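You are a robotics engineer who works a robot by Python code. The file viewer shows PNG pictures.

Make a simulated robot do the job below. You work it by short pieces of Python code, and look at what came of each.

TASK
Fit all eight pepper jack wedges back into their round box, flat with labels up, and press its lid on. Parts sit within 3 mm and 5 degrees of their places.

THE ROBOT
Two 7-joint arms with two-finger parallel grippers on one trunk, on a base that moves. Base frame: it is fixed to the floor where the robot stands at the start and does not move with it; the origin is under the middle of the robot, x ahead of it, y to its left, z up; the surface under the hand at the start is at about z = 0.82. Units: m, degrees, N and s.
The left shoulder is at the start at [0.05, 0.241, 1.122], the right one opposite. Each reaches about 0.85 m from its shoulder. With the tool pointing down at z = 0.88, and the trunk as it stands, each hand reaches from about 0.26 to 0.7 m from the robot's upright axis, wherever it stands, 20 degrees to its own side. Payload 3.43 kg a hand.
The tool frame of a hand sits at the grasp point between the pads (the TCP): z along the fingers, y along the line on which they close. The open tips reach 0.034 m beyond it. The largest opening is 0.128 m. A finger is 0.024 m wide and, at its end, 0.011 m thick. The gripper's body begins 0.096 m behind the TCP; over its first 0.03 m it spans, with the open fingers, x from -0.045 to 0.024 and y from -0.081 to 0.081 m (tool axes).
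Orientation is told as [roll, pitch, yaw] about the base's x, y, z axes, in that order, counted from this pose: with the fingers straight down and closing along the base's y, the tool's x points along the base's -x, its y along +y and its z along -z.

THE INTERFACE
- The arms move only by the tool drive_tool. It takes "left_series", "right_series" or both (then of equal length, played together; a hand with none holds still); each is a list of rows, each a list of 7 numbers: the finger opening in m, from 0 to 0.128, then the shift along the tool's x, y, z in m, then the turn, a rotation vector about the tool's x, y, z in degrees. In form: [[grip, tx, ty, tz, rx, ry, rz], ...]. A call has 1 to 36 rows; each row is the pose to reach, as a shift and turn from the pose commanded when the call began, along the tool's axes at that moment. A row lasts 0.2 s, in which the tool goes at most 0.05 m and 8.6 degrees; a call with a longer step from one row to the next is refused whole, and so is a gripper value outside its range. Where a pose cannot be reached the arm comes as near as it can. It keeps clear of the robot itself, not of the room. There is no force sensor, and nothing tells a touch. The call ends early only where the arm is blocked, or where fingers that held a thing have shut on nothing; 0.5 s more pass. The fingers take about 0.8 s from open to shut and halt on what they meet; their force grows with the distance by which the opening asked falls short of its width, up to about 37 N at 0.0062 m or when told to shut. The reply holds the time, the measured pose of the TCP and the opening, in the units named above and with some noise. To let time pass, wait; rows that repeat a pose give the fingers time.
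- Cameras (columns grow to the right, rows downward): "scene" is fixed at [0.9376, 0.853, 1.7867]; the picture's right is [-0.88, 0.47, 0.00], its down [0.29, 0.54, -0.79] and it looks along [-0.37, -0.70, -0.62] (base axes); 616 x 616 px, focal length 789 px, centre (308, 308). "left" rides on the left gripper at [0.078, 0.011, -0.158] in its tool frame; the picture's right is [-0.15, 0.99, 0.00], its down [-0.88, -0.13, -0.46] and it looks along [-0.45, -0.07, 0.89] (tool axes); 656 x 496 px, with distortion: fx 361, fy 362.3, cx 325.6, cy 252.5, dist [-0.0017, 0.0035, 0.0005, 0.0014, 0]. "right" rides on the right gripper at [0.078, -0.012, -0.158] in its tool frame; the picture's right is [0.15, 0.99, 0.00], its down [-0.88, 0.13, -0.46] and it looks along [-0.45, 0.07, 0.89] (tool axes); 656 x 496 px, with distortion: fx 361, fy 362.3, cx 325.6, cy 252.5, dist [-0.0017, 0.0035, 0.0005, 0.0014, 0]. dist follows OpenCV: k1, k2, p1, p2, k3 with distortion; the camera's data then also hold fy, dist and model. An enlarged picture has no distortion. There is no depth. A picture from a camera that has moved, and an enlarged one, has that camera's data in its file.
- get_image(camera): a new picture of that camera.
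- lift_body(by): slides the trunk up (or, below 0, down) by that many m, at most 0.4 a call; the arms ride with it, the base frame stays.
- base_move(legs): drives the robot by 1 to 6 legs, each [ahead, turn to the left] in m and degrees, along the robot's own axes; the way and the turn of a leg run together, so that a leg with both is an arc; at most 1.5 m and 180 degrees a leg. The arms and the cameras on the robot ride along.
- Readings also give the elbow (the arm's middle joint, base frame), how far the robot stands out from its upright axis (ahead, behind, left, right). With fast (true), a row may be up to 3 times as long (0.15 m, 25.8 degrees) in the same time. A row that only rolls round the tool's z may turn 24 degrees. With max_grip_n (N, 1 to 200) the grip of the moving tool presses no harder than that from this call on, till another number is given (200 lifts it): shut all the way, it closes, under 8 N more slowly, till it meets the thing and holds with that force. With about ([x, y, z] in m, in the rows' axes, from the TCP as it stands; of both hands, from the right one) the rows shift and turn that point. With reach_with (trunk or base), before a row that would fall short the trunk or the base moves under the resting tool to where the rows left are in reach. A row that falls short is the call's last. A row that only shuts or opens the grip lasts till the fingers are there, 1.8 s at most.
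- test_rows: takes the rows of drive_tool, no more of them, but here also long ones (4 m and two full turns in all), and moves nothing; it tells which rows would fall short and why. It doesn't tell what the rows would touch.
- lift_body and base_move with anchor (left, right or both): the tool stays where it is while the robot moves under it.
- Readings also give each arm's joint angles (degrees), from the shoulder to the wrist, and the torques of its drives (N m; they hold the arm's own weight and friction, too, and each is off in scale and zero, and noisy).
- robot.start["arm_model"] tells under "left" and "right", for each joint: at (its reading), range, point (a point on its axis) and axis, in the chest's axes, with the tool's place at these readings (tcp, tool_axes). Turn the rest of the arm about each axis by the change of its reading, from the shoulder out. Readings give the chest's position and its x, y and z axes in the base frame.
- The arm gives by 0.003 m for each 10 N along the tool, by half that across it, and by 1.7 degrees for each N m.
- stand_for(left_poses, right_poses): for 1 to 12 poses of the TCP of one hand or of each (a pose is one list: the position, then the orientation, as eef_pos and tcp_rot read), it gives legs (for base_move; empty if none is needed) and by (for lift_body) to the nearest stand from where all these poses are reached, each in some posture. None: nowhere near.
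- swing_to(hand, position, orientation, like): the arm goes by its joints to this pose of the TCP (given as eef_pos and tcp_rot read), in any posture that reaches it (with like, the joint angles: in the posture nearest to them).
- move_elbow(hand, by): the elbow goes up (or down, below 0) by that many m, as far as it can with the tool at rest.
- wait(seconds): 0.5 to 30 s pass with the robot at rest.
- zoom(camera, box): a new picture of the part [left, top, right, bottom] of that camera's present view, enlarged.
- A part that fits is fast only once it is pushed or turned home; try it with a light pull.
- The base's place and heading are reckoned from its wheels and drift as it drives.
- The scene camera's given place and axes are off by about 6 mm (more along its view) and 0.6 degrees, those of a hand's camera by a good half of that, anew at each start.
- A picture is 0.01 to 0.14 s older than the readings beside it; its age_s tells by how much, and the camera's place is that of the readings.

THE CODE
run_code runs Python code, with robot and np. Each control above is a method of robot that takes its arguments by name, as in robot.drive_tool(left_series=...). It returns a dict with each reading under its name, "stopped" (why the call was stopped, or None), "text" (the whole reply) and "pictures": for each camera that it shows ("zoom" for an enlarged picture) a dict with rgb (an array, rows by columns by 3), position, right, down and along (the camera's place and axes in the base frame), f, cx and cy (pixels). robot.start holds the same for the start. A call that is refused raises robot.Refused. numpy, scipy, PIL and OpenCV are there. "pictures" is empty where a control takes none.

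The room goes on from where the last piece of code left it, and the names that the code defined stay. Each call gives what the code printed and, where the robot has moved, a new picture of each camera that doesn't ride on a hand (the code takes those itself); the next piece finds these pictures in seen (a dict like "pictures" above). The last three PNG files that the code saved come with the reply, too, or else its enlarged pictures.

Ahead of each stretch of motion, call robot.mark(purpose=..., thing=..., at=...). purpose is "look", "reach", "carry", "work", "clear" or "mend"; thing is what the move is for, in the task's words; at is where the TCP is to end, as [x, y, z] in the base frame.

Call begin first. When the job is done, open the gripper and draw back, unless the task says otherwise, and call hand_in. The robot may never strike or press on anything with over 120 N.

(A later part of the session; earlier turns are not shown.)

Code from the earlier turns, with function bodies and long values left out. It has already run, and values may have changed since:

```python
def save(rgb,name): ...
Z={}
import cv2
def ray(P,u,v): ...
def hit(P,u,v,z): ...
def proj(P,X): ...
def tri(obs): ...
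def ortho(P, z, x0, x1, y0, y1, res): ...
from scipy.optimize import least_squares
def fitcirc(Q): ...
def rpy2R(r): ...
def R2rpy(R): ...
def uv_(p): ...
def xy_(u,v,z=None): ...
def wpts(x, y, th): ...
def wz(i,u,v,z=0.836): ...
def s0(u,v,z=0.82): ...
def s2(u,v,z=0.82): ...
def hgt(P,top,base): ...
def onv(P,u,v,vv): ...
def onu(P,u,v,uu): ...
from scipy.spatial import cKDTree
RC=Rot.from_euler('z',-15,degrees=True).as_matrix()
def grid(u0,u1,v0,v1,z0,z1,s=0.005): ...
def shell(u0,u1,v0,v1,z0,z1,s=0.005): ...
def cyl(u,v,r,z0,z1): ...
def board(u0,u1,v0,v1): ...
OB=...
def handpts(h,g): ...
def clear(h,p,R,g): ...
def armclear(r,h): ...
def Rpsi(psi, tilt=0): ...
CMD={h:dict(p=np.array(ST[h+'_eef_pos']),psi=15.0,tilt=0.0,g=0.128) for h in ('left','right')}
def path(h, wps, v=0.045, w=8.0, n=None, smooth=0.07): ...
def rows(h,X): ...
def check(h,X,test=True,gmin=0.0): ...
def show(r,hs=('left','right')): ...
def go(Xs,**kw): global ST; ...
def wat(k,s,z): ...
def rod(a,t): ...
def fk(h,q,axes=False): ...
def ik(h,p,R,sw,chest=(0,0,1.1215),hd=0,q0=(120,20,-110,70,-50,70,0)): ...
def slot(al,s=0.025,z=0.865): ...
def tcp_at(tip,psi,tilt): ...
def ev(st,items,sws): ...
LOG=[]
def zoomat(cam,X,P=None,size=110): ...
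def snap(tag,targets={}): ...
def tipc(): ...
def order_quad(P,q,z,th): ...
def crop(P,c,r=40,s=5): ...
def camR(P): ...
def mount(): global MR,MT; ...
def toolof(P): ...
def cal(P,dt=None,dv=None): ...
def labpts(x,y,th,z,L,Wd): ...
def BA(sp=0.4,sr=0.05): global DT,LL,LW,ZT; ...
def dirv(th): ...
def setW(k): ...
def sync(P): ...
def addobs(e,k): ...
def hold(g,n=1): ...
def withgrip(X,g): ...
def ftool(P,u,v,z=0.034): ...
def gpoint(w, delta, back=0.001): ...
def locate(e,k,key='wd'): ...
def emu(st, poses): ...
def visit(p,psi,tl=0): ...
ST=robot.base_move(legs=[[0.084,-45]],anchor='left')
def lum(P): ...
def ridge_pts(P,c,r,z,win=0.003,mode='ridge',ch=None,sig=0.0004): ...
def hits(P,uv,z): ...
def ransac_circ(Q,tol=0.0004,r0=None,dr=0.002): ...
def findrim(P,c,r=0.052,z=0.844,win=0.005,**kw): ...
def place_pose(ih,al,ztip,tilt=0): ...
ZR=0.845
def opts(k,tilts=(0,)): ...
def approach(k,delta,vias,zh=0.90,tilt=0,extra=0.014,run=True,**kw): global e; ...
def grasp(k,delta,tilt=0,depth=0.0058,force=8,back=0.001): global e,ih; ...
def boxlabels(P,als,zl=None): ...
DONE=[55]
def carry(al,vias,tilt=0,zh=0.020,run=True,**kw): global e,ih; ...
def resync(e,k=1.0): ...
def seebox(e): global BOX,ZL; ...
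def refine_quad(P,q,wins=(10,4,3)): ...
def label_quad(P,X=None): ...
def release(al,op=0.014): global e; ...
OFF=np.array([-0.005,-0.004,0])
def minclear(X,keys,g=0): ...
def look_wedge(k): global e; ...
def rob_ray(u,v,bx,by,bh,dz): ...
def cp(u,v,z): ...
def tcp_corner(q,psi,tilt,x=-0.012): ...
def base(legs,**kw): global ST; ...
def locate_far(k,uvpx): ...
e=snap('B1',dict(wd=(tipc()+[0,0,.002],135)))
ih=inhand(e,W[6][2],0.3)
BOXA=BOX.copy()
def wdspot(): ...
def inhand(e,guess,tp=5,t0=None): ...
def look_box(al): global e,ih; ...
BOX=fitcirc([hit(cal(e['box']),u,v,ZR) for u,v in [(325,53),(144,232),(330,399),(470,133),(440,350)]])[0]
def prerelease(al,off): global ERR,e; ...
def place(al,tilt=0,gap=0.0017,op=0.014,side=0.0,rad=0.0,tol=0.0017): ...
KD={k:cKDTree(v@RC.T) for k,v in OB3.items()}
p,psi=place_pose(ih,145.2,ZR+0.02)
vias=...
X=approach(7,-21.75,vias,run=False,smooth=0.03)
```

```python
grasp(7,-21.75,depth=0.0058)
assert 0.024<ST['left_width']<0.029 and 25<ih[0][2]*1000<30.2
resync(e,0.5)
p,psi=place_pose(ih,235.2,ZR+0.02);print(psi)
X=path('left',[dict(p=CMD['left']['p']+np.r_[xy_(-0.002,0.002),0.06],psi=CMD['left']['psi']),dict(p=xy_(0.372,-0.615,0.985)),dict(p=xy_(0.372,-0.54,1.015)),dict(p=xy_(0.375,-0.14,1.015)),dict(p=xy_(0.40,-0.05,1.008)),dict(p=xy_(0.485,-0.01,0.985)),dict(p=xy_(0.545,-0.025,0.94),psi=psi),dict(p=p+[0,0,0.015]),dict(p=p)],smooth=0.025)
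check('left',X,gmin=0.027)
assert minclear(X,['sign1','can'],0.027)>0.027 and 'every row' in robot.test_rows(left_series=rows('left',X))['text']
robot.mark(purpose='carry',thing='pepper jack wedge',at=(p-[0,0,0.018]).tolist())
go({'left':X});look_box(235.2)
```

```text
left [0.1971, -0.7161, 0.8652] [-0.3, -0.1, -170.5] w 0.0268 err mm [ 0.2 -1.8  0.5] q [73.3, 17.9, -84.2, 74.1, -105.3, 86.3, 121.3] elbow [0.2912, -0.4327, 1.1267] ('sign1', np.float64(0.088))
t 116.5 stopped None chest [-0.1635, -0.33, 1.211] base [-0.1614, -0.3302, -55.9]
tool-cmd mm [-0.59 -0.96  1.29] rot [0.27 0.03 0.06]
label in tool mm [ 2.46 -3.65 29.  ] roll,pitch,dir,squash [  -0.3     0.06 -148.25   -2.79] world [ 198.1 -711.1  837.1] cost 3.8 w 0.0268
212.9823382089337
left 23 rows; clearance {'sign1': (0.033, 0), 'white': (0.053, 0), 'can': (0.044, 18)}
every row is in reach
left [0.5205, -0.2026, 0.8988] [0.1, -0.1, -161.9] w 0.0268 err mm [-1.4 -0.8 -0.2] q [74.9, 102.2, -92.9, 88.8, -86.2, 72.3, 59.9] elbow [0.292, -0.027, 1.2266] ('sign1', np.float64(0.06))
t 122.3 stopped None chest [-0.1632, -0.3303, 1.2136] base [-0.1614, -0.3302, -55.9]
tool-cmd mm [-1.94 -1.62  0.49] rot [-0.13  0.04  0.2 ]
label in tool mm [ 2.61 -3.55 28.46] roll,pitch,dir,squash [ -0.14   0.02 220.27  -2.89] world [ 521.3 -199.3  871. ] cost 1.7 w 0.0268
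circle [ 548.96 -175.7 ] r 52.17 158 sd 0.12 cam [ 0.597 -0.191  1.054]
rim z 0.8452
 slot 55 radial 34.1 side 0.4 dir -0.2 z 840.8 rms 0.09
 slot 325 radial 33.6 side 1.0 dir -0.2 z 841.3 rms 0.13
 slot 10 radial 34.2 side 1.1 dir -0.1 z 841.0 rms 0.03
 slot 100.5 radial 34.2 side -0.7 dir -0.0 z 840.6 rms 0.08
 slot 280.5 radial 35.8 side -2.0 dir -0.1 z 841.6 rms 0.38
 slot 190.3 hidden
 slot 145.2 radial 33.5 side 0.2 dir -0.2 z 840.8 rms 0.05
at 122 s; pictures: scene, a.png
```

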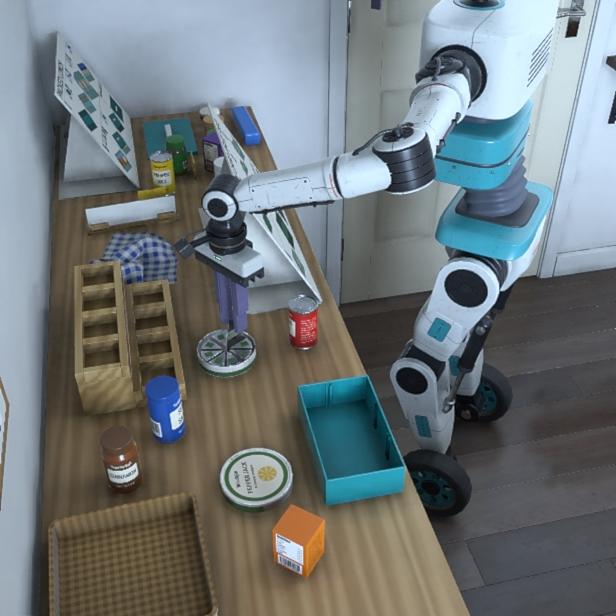

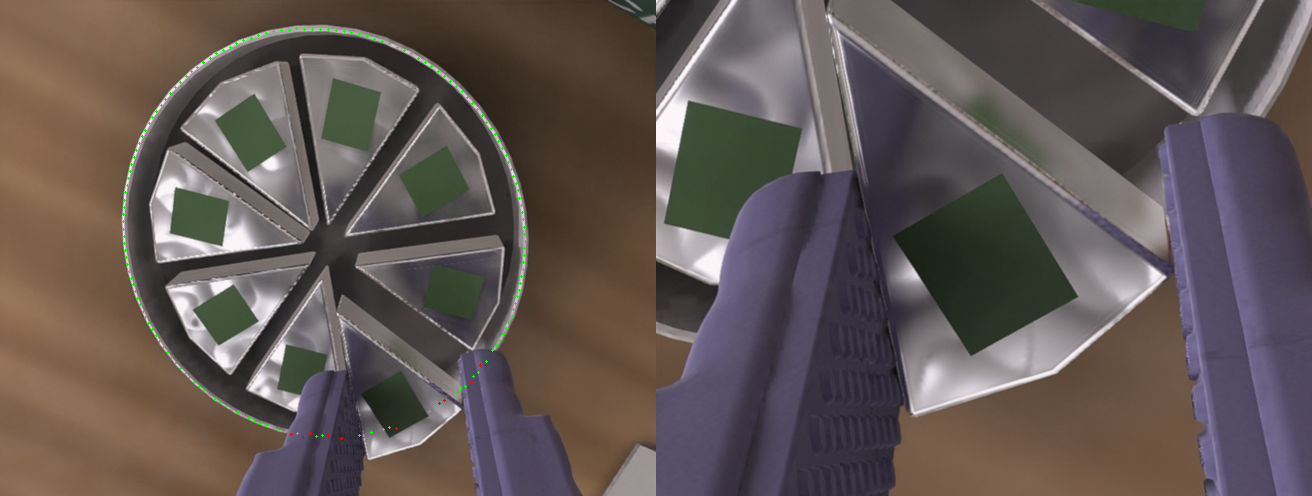

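```python
place(235.1,rad=0.0003)
```

```text
left [0.5229, -0.2008, 0.8807] [0.1, -0.1, -161.9] w 0.0268 err mm [ 1.5  1.2 -0.2] q [73.5, 101.1, -95.0, 87.3, -85.4, 69.0, 59.2] elbow [0.3001, -0.0339, 1.2212] ('sign1', np.float64(0.055))
t 123.4 stopped None chest [-0.1632, -0.3303, 1.2136] base [-0.1614, -0.3302, -55.9]
tool-cmd mm [0.72 0.42 0.87] rot [-0.15  0.08  0.42]
label in tool mm [ 2.61 -3.56 28.48] roll,pitch,dir,squash [ -0.1   -0.01 220.3   -2.86] world [ 523.4 -197.4  853.3] cost 0.9 w 0.0268
circle [ 549.05 -176.41] r 52.17 154 sd 0.15 cam [ 0.599 -0.189  1.036]
rim z 0.8451
error before release radial, side -1.123911251082219 -0.44739988450599844 gap to rim 2.5748329534438508
left [0.5229, -0.2009, 0.8807] [0.1, -0.1, -161.9] w 0.041 err mm [ 1.5  1.1 -0.2] q [73.5, 101.1, -95.0, 87.4, -85.5, 69.0, 59.2] elbow [0.3001, -0.0339, 1.2212] ('sign1', np.float64(0.055))
t 124.2 stopped None chest [-0.1633, -0.3303, 1.2136] base [-0.1614, -0.3302, -55.9]
circle [ 549.21 -176.11] r 52.24 156 sd 0.14 cam [ 0.599 -0.189  1.036]
rim z 0.8453
 slot 55 radial 34.2 side 0.4 dir -0.1 z 840.8 rms 0.09
 slot 325 radial 33.6 side 1.1 dir -0.1 z 841.4 rms 0.11
 slot 10 radial 34.3 side 1.2 dir -0.0 z 841.2 rms 0.03
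 slot 100.5 radial 34.3 side -0.7 dir 0.0 z 840.8 rms 0.08
 slot 280.5 radial 35.7 side -1.9 dir -0.3 z 841.3 rms 0.25
 slot 190.3 hidden
 slot 145.2 radial 33.6 side 0.2 dir -0.1 z 841.0 rms 0.11
 slot 235.1 radial 34.1 side -0.7 dir 0.2 z 840.3 rms 0.36
at 124 s; pictures: scene, b.png
```

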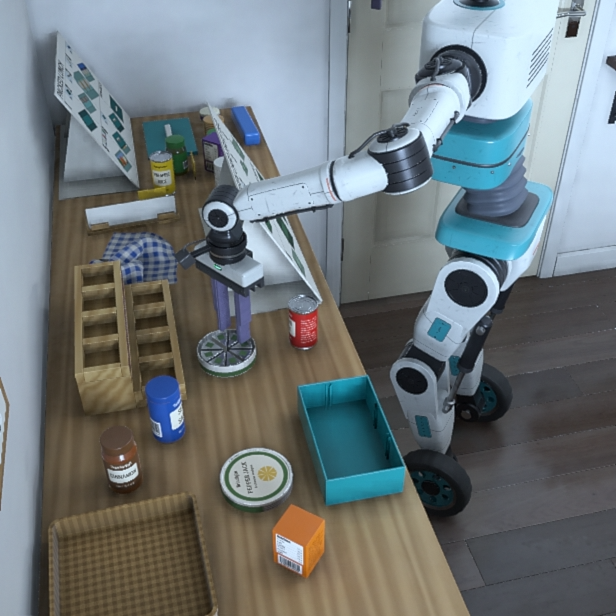

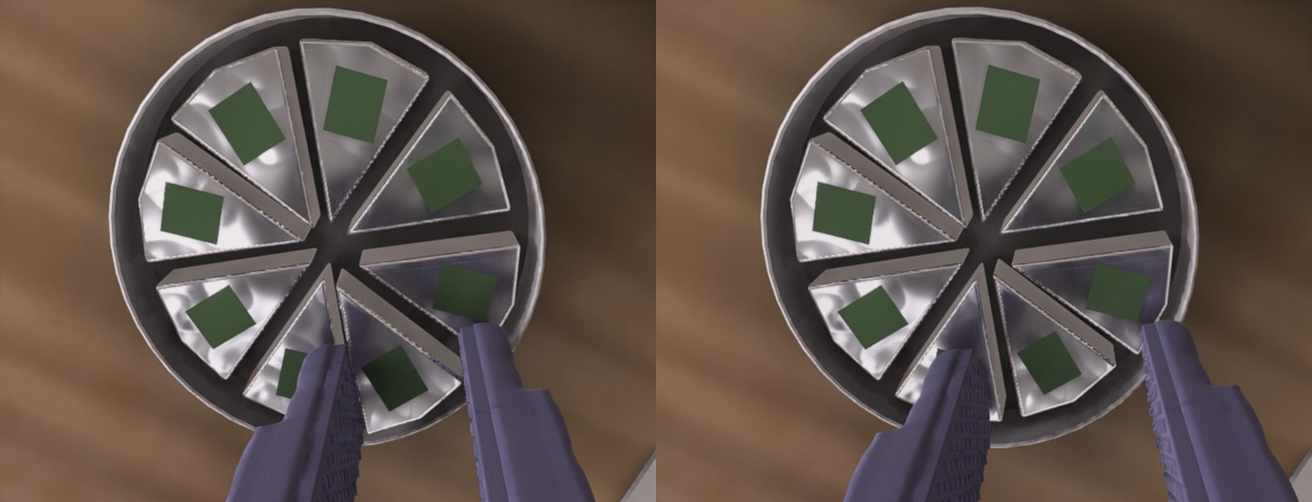

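```python
ELAST=e
def green(P): im=np.asarray(P['rgb']).astype(np.float32);return im[...,0]
def lidfit(P,c,z,r_in=0.0425,r_out=0.049,win=0.003):
    c1,r1,uv1,im=findrim(P,c,r_in,z,win,mode='fall',ch=green(P));c2,r2,uv2,im2=findrim(P,c1,r_out,z,0.002,mode='rise',ch=green(P))
    for u,v in uv2: cv2.circle(im,(int(round(u)),int(round(v))),1,(255,255,0),-1)
    return c1,r1,c2,r2,im
P=cal(Z['lz3']);zl=0.8375
c,r,_=fitcirc([hit(P,u,v,zl) for u,v in [(164,275),(330,126),(483,250),(315,406)]]);print(c,r)
c2,r2,_=fitcirc([hit(P,u,v,zl) for u,v in [(139,275),(335,101),(510,250),(312,427)]]);print(c2,r2)
o1=lidfit(P,c,zl,r,r2)
print('outer',fitcirc([hit(P,u,v,zl-0.001) for u,v in [(112,275),(150,380),(310,449),(470,385),(536,255)]]))
t=np.linspace(0,2*np.pi,300)
for R_ in (0.055,0.056):
  for z in (0.82,0.822,0.832): print(R_,z,proj(P,np.c_[o1[0][0]+R_*np.cos(t),o1[0][1]+R_*np.sin(t),np.full(300,z)])[:,1].min())
Pb=cal([E for E in LOG if E['tag']=='w1a'][0]['full']);o2=lidfit(Pb,o1[0]+[-0.001,-0.0038],zl,o1[1],o1[3])
save(np.hstack([o1[4][:496],o2[4]]),'a.png')
LID=o2[0]+(BOX-BOXA);print('lid',LID,uv_(LID))
dA=np.r_[BOX-BOXA,0]
for k in ('teal','orange','basket','salt','cinn','rackL','rackU'): KD[k]=cKDTree(OB[k]@RC.T+OFF+dA)
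resync(e,0.5)
for psi in (195,205,215):
  for tl in (-20,-25):
    p=tcp_corner(np.r_[LID+0.005*dirv(psi-15),0.824],psi,tl);print(psi,tl)
    X=path('left',[dict(p=CMD['left']['p']+[0,0,0.04]),dict(p=p+[0,0,0.06],psi=psi,tilt=tl,g=0.128),dict(p=p)]);check('left',X)
```

```text
[0.6331 0.1128] 0.0420779915048493
[0.6331 0.113 ] 0.048925609262644484
circle [633.06 112.76] r 42.00 180 sd 0.06 cam [0.362 0.046 1.32 ]
circle [633.05 112.77] r 48.88 180 sd 0.06 cam [0.362 0.046 1.32 ]
outer (array([0.6338, 0.113 ]), np.float64(0.05593977053084531), array([ 0.0001, -0.0002,  0.0002, -0.0002,  0.    ]))
0.055 0.82 52.77267689391692
0.055 0.822 55.69674168862434
0.055 0.832 70.61349391036904
0.056 0.82 49.20039213810645
0.056 0.822 52.11507641042857
0.056 0.832 66.98423201017508
circle [630.77 107.56] r 42.12 123 sd 0.06 cam [0.469 0.214 1.054]
circle [630.73 107.58] r 48.84 119 sd 0.06 cam [0.469 0.214 1.054]
lid [0.6268 0.1122] [0.5764 0.2707]
195 -20
left 11 rows; clearance {'sign1': (0.046, 0), 'teal': (0.047, 10), 'salt': (0.058, 6), 'orange': (0.029, 10)}
every row is in reach
195 -25
left 11 rows; clearance {'sign1': (0.045, 0), 'teal': (0.04, 10), 'salt': (0.058, 6), 'orange': (0.029, 10)}
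every row is in reach
205 -20
left 11 rows; clearance {'sign1': (0.046, 0), 'teal': (0.036, 10), 'salt': (0.05, 6), 'orange': (0.029, 10)}
every row is in reach
205 -25
left 11 rows; clearance {'sign1': (0.045, 0), 'teal': (0.03, 10), 'salt': (0.051, 6), 'orange': (0.03, 10)}
every row is in reach
215 -20
left 11 rows; clearance {'sign1': (0.046, 0), 'teal': (0.027, 10), 'salt': (0.045, 6), 'orange': (0.033, 10)}
every row is in reach
215 -25
left 11 rows; clearance {'sign1': (0.045, 0), 'teal': (0.022, 10), 'salt': (0.045, 6), 'orange': (0.033, 10)}
every row is in reach
at 124 s; pictures: scene, a.png
```

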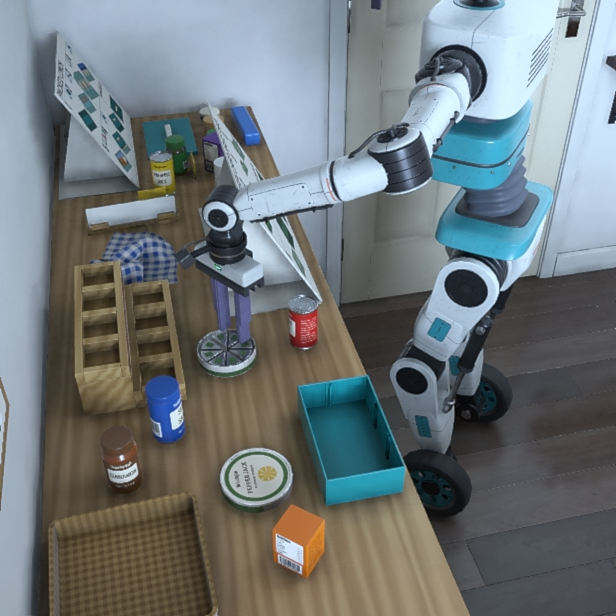

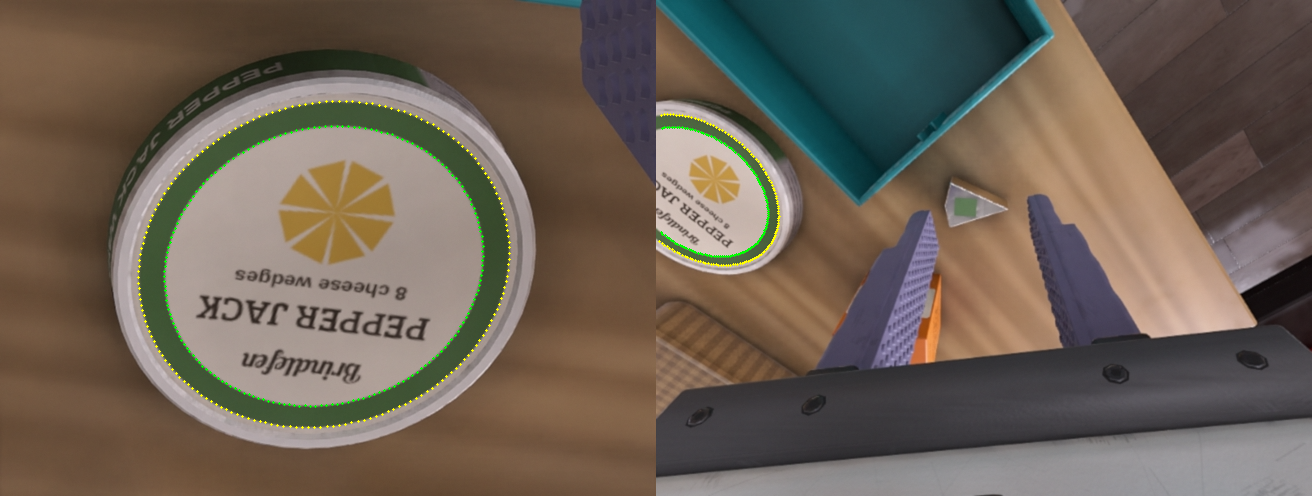

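```python
PSL=205;TL=-22
pg=tcp_corner(np.r_[LID+0.007*dirv(PSL-15),0.8235],PSL,TL)
X=path('left',[dict(p=CMD['left']['p']+np.r_[xy_(0.002,0.008),0.03],tilt=0),dict(p=xy_(0.565,0.03,0.93),tilt=-4),dict(p=pg+np.r_[xy_(0.005,-0.05),0.07],psi=PSL,tilt=TL,g=0.128),dict(p=pg+[0,0,0.04])],v=0.04);check('left',X)
assert minclear(X,['sign1','can','salt','teal','orange'])>0.028
robot.mark(purpose='reach',thing='lid of the round box',at=pg.tolist())
go({'left':X})
e=snap('lidA',dict(lid=(np.r_[LID,0.838],290)));sync(e['full'])
o=lidfit(cal(e['lid']),LID,0.8375,0.042,0.04888,0.0055)
save(np.hstack([e['full']['rgb'],o[4][:496]]),'a.png')
Z['boxfull']=robot.zoom(camera='scene',box=[175,300,279,404])['pictures']['zoom'];save(Z['boxfull']['rgb'],'b.png')
```

```text
left 11 rows; clearance {'sign1': (0.051, 0), 'teal': (0.046, 10), 'salt': (0.043, 7), 'orange': (0.032, 10)}
every row is in reach
left [0.6179, 0.1099, 0.8977] [0.0, 21.8, -170.0] w 0.1271 err mm [-0.4 -0.9 -1.8] q [95.5, 111.7, -115.9, 44.1, -74.6, 52.5, -4.0] elbow [0.2542, 0.0127, 1.1929] ('teal', np.float64(0.198))
t 126.8 stopped None chest [-0.1633, -0.3297, 1.2124] base [-0.1614, -0.3302, -55.9]
tool-cmd mm [-0.29 -0.17 -1.67] rot [0.12 0.2  0.03]
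circle [629.08 114.43] r 41.93 180 sd 0.03 cam [0.634 0.101 1.07 ]
circle [629.09 114.44] r 48.79 180 sd 0.03 cam [0.634 0.101 1.07 ]
at 127 s; pictures: scene, a.png, b.png
```

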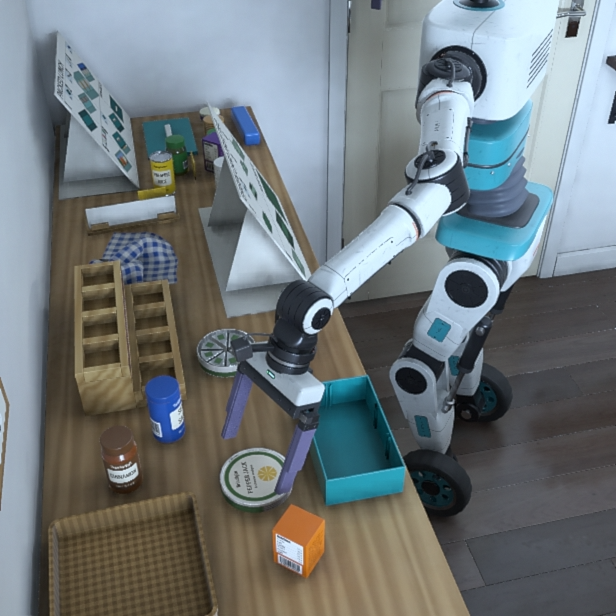

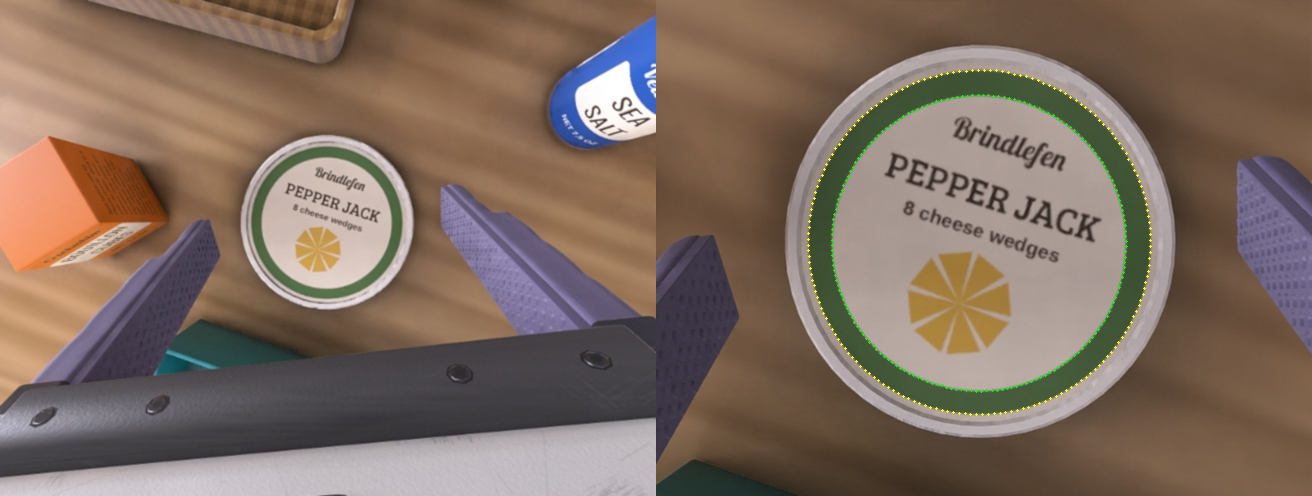

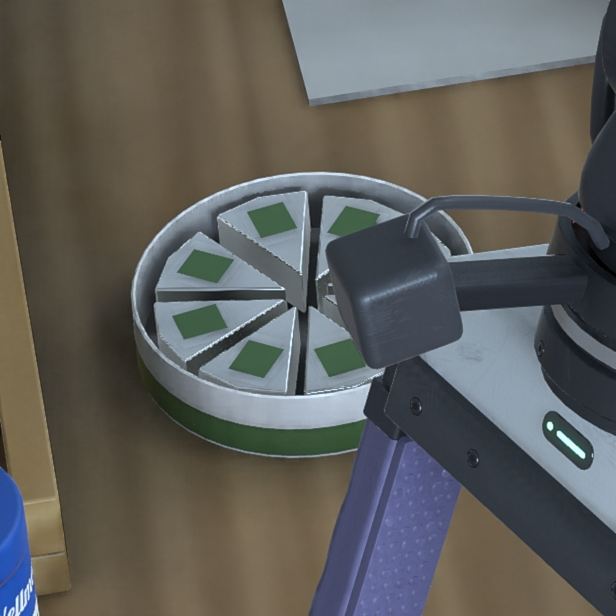

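```python
LID=o[0];resync(e)
R1,R2=0.04197,0.04883
def lid3d(e,c,z,key='lid',win=0.004,squash=True):
    P=cal(e[key]);ch=green(P)
    c1,r1,uv1,im=findrim(P,c,R1,z,win,mode='fall',ch=ch);c2,r2,uv2,_=findrim(P,c1,r1*R2/R1,z,0.002,mode='rise',ch=ch)
    p,R=toolof(e[key]);ay=R[:,1];o_=P['position'];D=[np.array([ray(P,u,v)[1] for u,v in uv]) for uv in (uv1,uv2)]
    def f(x):
        C=x[:3]/1000;n=np.r_[np.tan(np.radians(x[3:5])),1];n/=np.linalg.norm(n);r=[]
        for d,rr in zip(D,(R1,R2)):
            Q=o_+d*(((C-o_)@n)/(d@n))[:,None]-C;Q=Q-np.outer(Q@ay,ay)*x[5]/100;r.append((np.linalg.norm(Q,axis=1)-rr)/0.0001)
        return np.r_[r[0],r[1],x[3:5]/0.7,x[5]/(2 if squash else 0.001)]
    s=least_squares(f,np.r_[c1*1000,z*1000,0,0,0],loss='soft_l1');x=s.x
    t=R.T@(x[:3]/1000-p);print('lid',x.round(2),'in tool',(t*1000).round(2));return x[:3]/1000,t,im
lid3d(e,LID,0.8375)
pg=tcp_corner(np.r_[LID+0.007*dirv(PSL-15),0.8238],PSL,TL)
X=path('left',[dict(p=pg+[0,0,0.02]),dict(p=pg)],v=0.018);check('left',X)
go({'left':withgrip(np.vstack([X,X[-1:]]),0.10)},max_grip_n=14)
e=snap('lidB',dict(lid=(np.r_[LID,0.838],330)));sync(e['full'])
lc,lt,im=lid3d(e,LID,0.8375)
save(np.hstack([e['lid']['rgb'],im]),'a.png')
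zs=robot.zoom(camera='scene',box=[200,420,310,530])['pictures']['zoom'];save(zs['rgb'],'b.png')
```

```text
circle [629.08 114.44] r 41.93 180 sd 0.03 cam [0.634 0.101 1.07 ]
circle [629.09 114.44] r 48.79 180 sd 0.03 cam [0.634 0.101 1.07 ]
lid [629.09 114.44 837.3    0.05  -0.06  -0.02] in tool [-11.8   -1.72  60.5 ]
left 5 rows; clearance {'teal': (0.033, 4), 'orange': (0.028, 4)}
every row is in reach
left [0.6225, 0.1138, 0.8621] [-0.3, 21.8, -170.0] w 0.1112 err mm [1.9 0.9 2.3] q [107.5, 108.5, -132.3, 36.3, -68.6, 49.0, -9.0] elbow [0.2683, -0.008, 1.1737] ('teal', np.float64(0.163))
t 130.2 stopped None chest [-0.1633, -0.3297, 1.2124] base [-0.1614, -0.3302, -55.9]
tool-cmd mm [0.97 0.81 1.57] rot [0.18 0.32 0.08]
circle [628.77 115.3 ] r 42.09 180 sd 0.04 cam [0.638 0.104 1.034]
circle [628.76 115.3 ] r 49.00 180 sd 0.04 cam [0.638 0.104 1.034]
lid [628.82 115.26 838.15   0.15   0.03  -0.03] in tool [-1.72 -0.12 24.33]
at 130 s; pictures: scene, a.png, b.png
```

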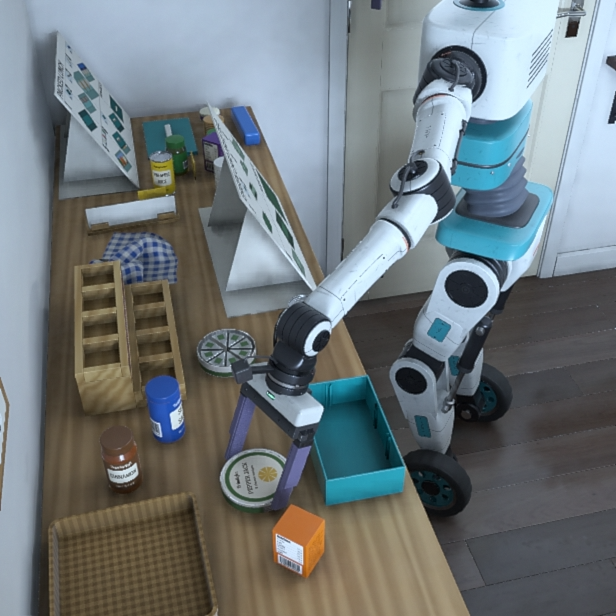

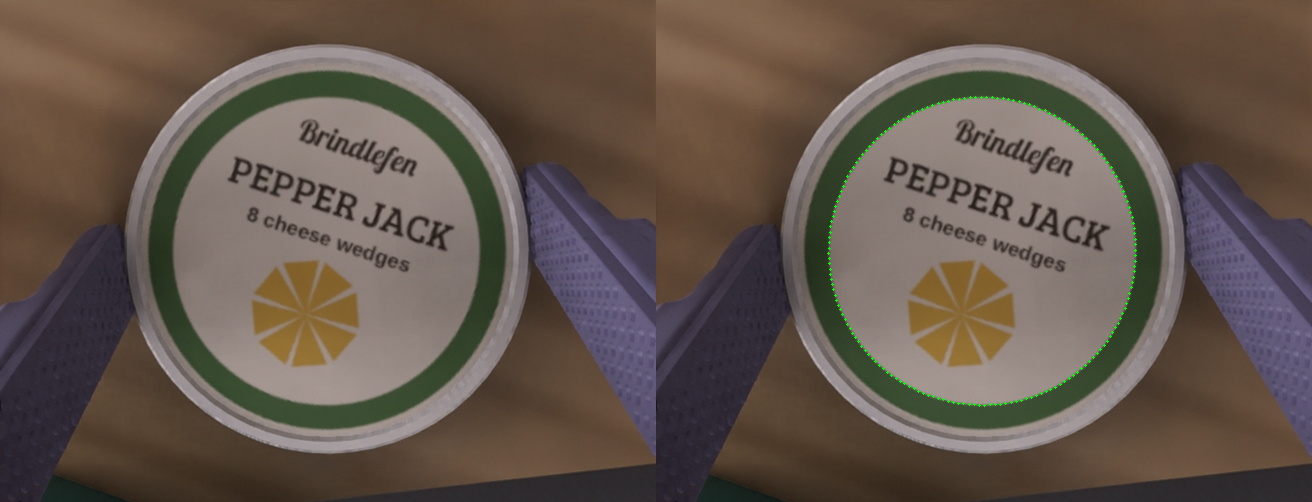

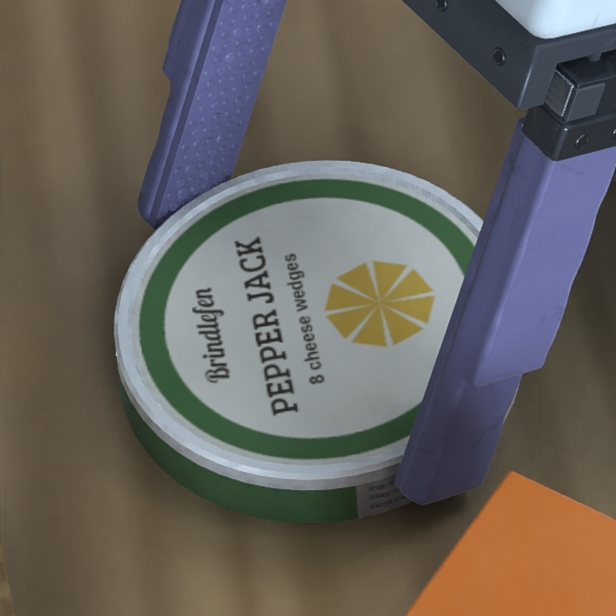

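```python
PSB=160
def lidpose(cxy,ztop,psi=PSB): return np.r_[cxy,ztop]-Rpsi(psi,TL)@lt
for psi in (145,160,175,190):
    print(psi,{a:round(float(v),3) for z in (0.848,0.88) for a,v in clear('left',lidpose(BOX,z,psi),Rpsi(psi,TL),0.128).items() if v<0.07})
resync(e,0.5)
pf=lidpose(BOX,0.848)
X=path('left',[dict(p=CMD['left']['p']+[0,0,0.03],psi=PSL),dict(p=lidpose(xy_(0.578,0.2),0.885,185)),dict(p=lidpose(BOX+xy_(-0.005,0.06),0.882),psi=PSB)],v=0.035);X[:,5]=0.10
check('left',X,gmin=0.112)
robot.mark(purpose='carry',thing='lid of the round box',at=pf.tolist())
go({'left':X})
pp=np.array(ST['left_eef_pos'])+rpy2R(ST['left_tcp_rot'])@lt
e=snap('lidC',dict(lid=(pp,330),box=(np.r_[BOX,0.84],300)));sync(e['full'])
lc,lt,im=lid3d(e,pp[:2],pp[2]);im2=seebox(e);e['labs']=boxlabels(e['box'],DONE)
save(np.hstack([im,im2]),'a.png')
```

```text
145 {'sign1': 0.064, 'can': 0.062, 'rackL': 0.038}
160 {'sign1': 0.049, 'can': 0.05, 'rackL': 0.051}
175 {'sign1': 0.036, 'can': 0.048, 'rackL': 0.068}
190 {'sign1': 0.019, 'can': 0.049, 'rackL': 0.062}
left 10 rows; clearance {'teal': (0.041, 0), 'orange': (0.037, 0), 'salt': (0.059, 3)}
every row is in reach
left [0.5528, -0.1118, 0.9044] [0.3, 21.9, 145.3] w 0.1112 err mm [-1.   0.9 -0.8] q [86.6, 121.0, -105.1, 89.9, -82.7, 50.5, -13.2] elbow [0.2133, 0.0352, 1.2151] ('sign1', np.float64(0.171))
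t 132.6 stopped None chest [-0.1632, -0.3297, 1.2125] base [-0.1614, -0.3302, -55.9]
tool-cmd mm [-0.44  0.46 -1.38] rot [-0.24  0.22  0.21]
circle [ 559.42 -116.61] r 41.81 180 sd 0.03 cam [ 0.558 -0.129  1.076]
circle [ 559.41 -116.64] r 48.67 180 sd 0.04 cam [ 0.558 -0.129  1.076]
lid [ 559.45 -116.53  880.55    0.16    0.33   -0.01] in tool [-1.76 -0.08 24.39]
circle [ 548.39 -175.01] r 52.16 119 sd 0.15 cam [ 0.558 -0.129  1.076]
rim z 0.8452
 slot 55 hidden
 slot 325 radial 34.1 side 1.0 dir -0.2 z 839.8 rms 0.07
 slot 10 hidden
 slot 100.5 hidden
 slot 280.5 radial 36.0 side -1.6 dir -0.2 z 840.3 rms 0.05
 slot 190.3 hidden
 slot 145.2 hidden
 slot 235.1 hidden
at 133 s; pictures: scene, a.png
```

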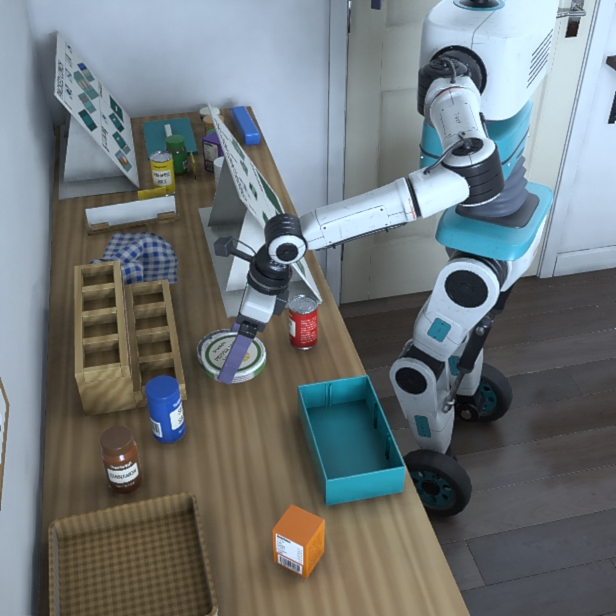

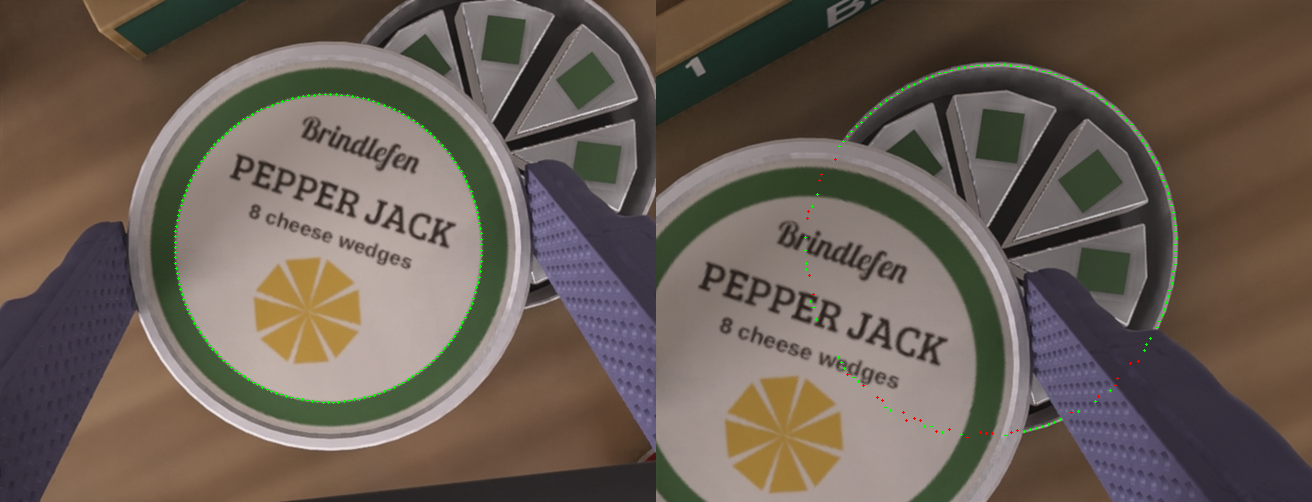

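```python
EC=e;BOXC=BOX.copy();resync(e)
p1=CMD['left']['p']+np.r_[BOX-lc[:2],0.867-lc[2]]
X=path('left',[dict(p=p1+[0,0,0.009]),dict(p=p1)],v=0.02,smooth=0.04);X[:,5]=0.10
go({'left':X})
pp=np.array(ST['left_eef_pos'])+rpy2R(ST['left_tcp_rot'])@lt
e=snap('lidD',dict(lid=(pp,330)));sync(e['full']);lc,lt,im=lid3d(e,pp[:2],pp[2])
def table_shift(Ea,Eb):
    res=0.0005;x0,x1,y0,y1=BOX[0]-0.2,BOX[0]+0.2,BOX[1]-0.2,BOX[1]+0.25;ims=[];ms=[]
    for E in (Ea,Eb):
        im=ortho(cal(E['full']),0.8205,x0,x1,y0,y1,res).astype(np.float32);ims.append(im)
    return ims
ims=table_shift(EC,e)
save(np.hstack([EC['full']['rgb'],e['full']['rgb']]),'a.png')
SL=robot.zoom(camera='scene',box=[175,292,279,396])['pictures']['zoom'];save(cv2.resize(np.array(SL['rgb']),None,fx=2,fy=2,interpolation=cv2.INTER_CUBIC),'b.png')
print('lid-box mm',(lc[:2]-BOX)*1000)
```

```text
left [0.5435, -0.1716, 0.8917] [0.4, 22.1, 145.5] w 0.1112 err mm [ 1.2 -0.9  1.4] q [85.3, 117.0, -106.5, 96.8, -90.2, 47.1, 0.7] elbow [0.2326, 0.0273, 1.2161] ('sign1', np.float64(0.11))
t 134.1 stopped None chest [-0.1623, -0.3287, 1.2118] base [-0.1614, -0.3302, -55.9]
tool-cmd mm [1.07 0.91 0.23] rot [-0.32  0.27  0.29]
circle [ 549.44 -174.23] r 41.68 180 sd 0.04 cam [ 0.548 -0.187  1.063]
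circle [ 549.43 -174.27] r 48.52 180 sd 0.04 cam [ 0.548 -0.187  1.063]
lid [ 549.48 -174.09  867.22    0.18    0.45   -0.02] in tool [-1.74 -0.1  24.41]
lid-box mm [1.0832 0.892 ]
at 134 s; pictures: scene, a.png, b.png
```

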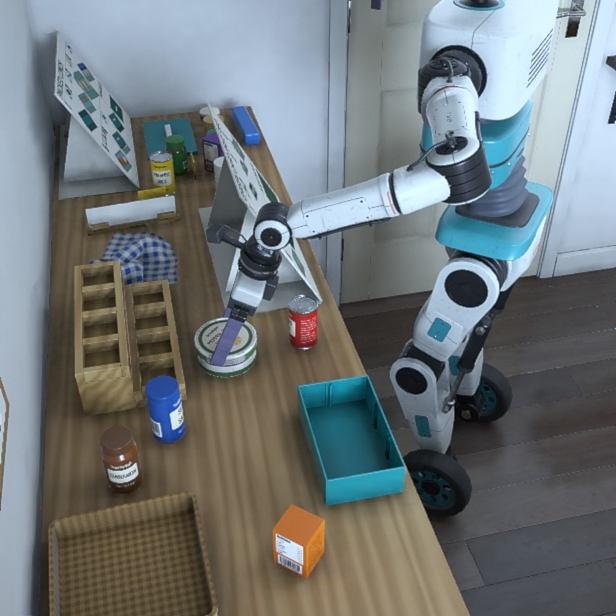

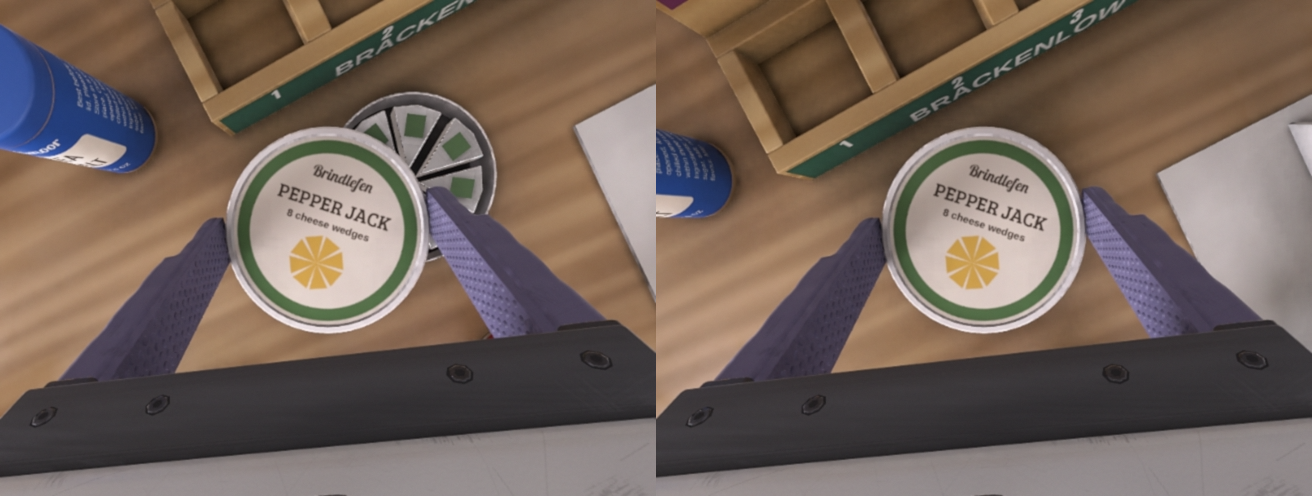

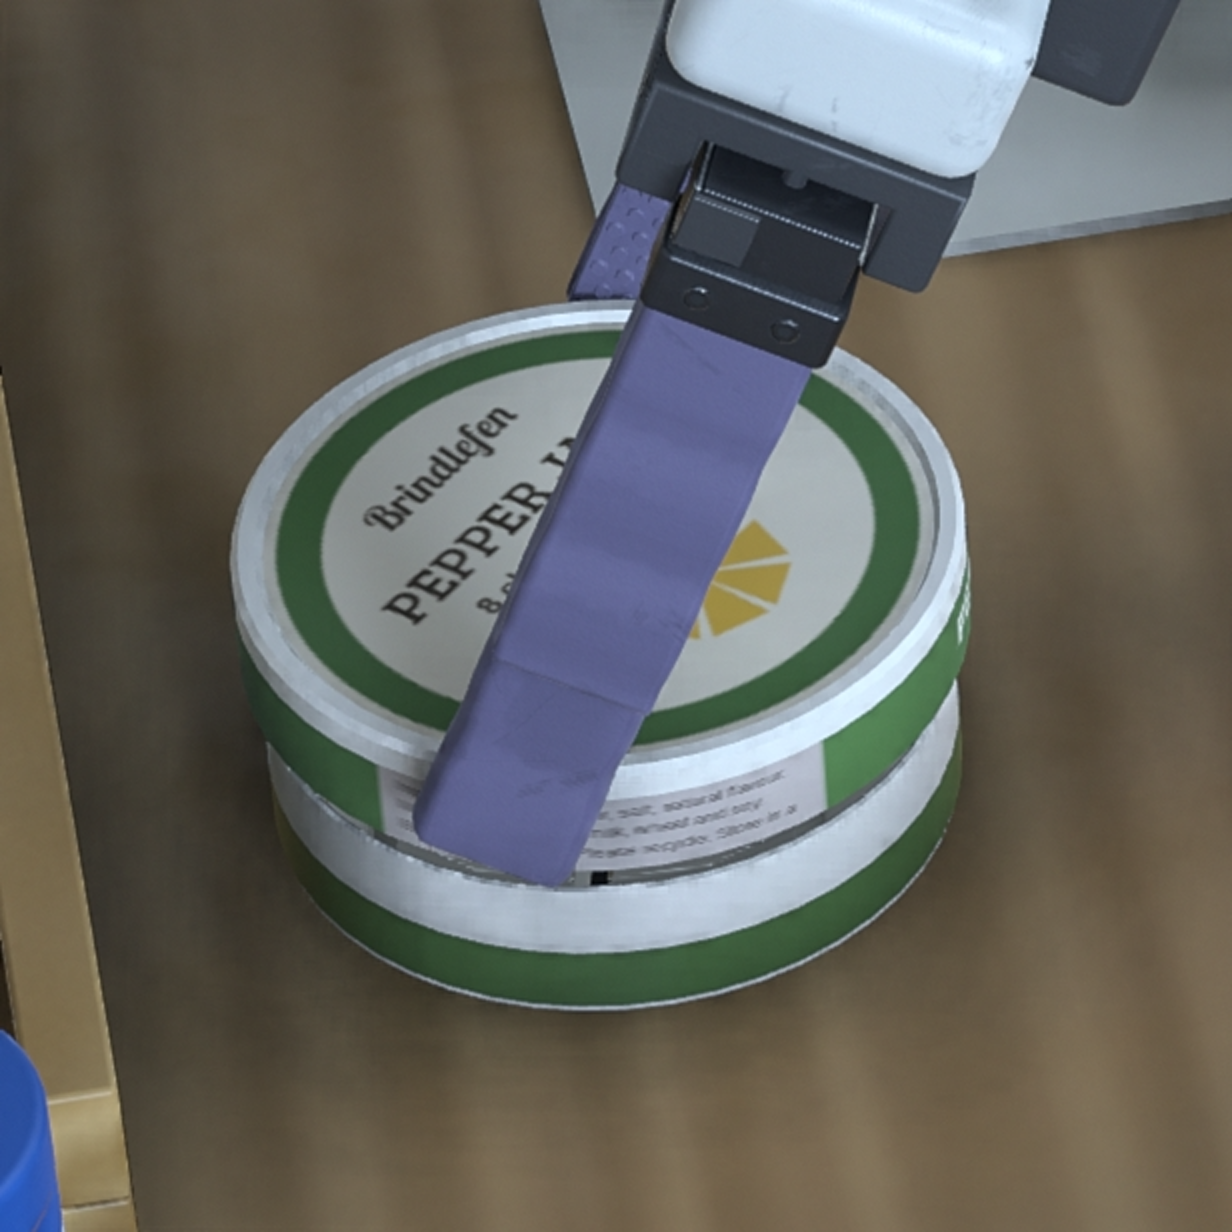

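```python
def reg(Ea,Eb,px,z,half=0.018):
    c=hit(cal(Ea['full']),*px,z);res=0.0002
    A=ortho(cal(Ea['full']),z,c[0]-half,c[0]+half,c[1]-half,c[1]+half,res);m=half+0.005
    B=ortho(cal(Eb['full']),z,c[0]-m,c[0]+m,c[1]-m,c[1]+m,res)
    r=cv2.matchTemplate(B,A,cv2.TM_CCOEFF_NORMED);i,j=np.unravel_index(r.argmax(),r.shape);return np.array([5-i*0.2,5-j*0.2]),r.max()
print('sign corner shift',reg(EC,e,(580,128),0.823),'rack corner',reg(EC,e,(204,102),0.853,0.008))
cb,rb,uvb,im1=findrim(Z['boxfull'],np.array([0.5605,-0.178]),0.0522,0.845,0.003)
dz=lc[2]-0.8451
cl,rl,uvl,im2=findrim(SL,cb,R1,0.845+dz,0.003,mode='fall',ch=green(SL))
cl2,rl2,uvl,_=findrim(SL,cl,R2,0.845+dz,0.002,mode='rise',ch=green(SL))
print('scene lid-box',(cl-cb)*1000,(cl2-cb)*1000)
print('box at start',findrim(Z['z6'],cb,0.0522,0.845,0.003)[0])
save(np.hstack([im1,im2]),'a.png')
```

```text
sign corner shift (array([1. , 1.4]), np.float32(0.99484104)) rack corner (array([0. , 1.4]), np.float32(0.99051446))
circle [ 560.45 -178.16] r 52.43 151 sd 0.14 cam [0.938 0.853 1.787]
circle [ 559.38 -181.62] r 42.28 140 sd 0.19 cam [0.938 0.853 1.787]
circle [ 559.4  -181.63] r 49.23 153 sd 0.23 cam [0.938 0.853 1.787]
scene lid-box [-1.0641 -3.4612] [-1.0458 -3.4765]
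circle [ 560.47 -178.17] r 52.43 179 sd 0.14 cam [0.938 0.853 1.787]
box at start [ 0.5605 -0.1782]
at 134 s; pictures: a.png
```

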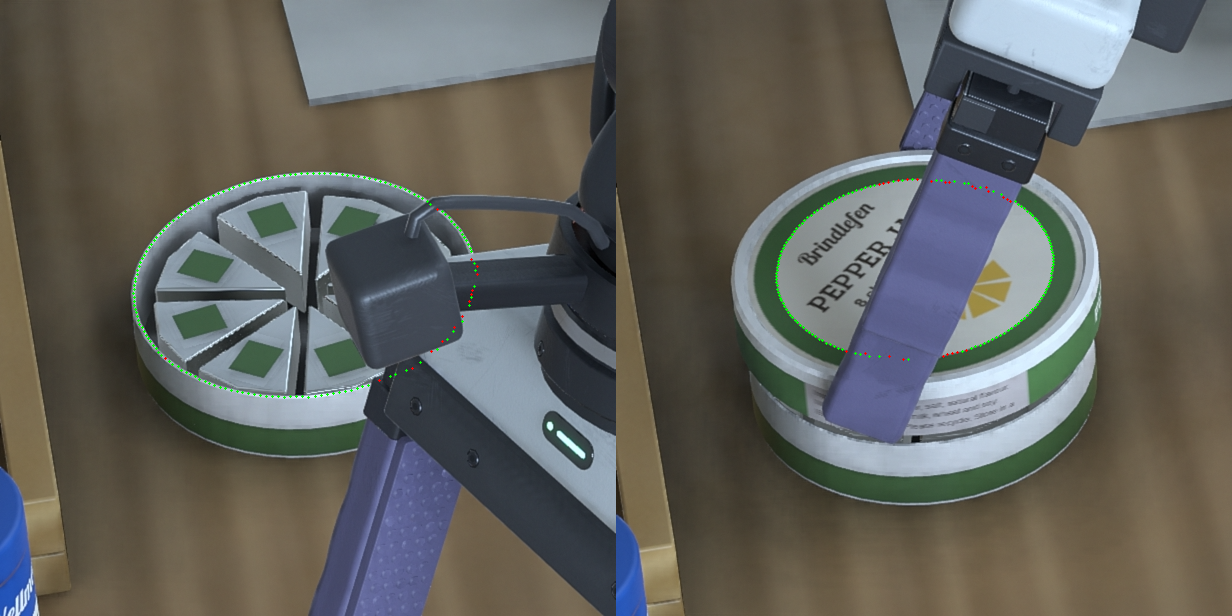

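```python
def circ3(c,r,z,n=720): t=np.linspace(0,2*np.pi,n);return np.c_[c[0]+r*np.cos(t),c[1]+r*np.sin(t),np.full(n,z)]
def over(P,items,s=2):
    im=cv2.resize(np.array(P['rgb']),None,fx=s,fy=s,interpolation=cv2.INTER_CUBIC)
    for c,r,z,col in items:
        for u,v in proj(P,circ3(c,r,z,240)): cv2.circle(im,(int(round((u+.5)*s-.5)),int(round((v+.5)*s-.5))),1,col,-1)
    return im
P7=Z['z7']
c7,r7,uv7,_=findrim(P7,np.array([0.6355,0.1105]),R1,0.8375,0.004,mode='fall',ch=green(P7));findrim(P7,c7,R2,0.8375,0.002,mode='rise',ch=green(P7))
for h in (0.016,0.017,0.018,0.019,0.020):
    print(h,proj(P7,circ3(c7,0.056,0.8375-h))[:,1].max(),proj(SL,circ3(cl,0.056,0.845+dz-h))[:,1].max())
for h in (0,0.023,0.024,0.025): print('box',h,proj(SL,circ3(cb,0.0529,0.845-h))[:,1].max())
a=over(P7,[(c7,r7,0.8375,(255,0,0)),(c7,0.056,0.8375-0.018,(255,255,0))])[100:1150,50:1200]
b=over(SL,[(cl,rl,0.845+dz,(255,0,0)),(cl,0.056,0.845+dz-0.018,(255,255,0)),(cb,rb,0.845,(0,255,255))])[250:1050,180:1030]
save(a,'a.png');save(b,'b.png')
```

```text
circle [635.76 111.66] r 41.98 180 sd 0.07 cam [0.938 0.853 1.787]
circle [635.75 111.67] r 48.86 180 sd 0.07 cam [0.938 0.853 1.787]
0.016 515.2999794438247 428.8765296631548
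0.017 518.1180461081085 431.37246494930895
0.018 520.9331691065568 433.8661938515401
0.019 523.7453530490563 436.35771929419053
0.02 526.5546025358735 438.84704419643657
box 0 445.15103204056186
box 0.023 501.7034448320749
box 0.024 504.13647632704277
box 0.025 506.56738383345635
at 134 s; pictures: a.png, b.png
```

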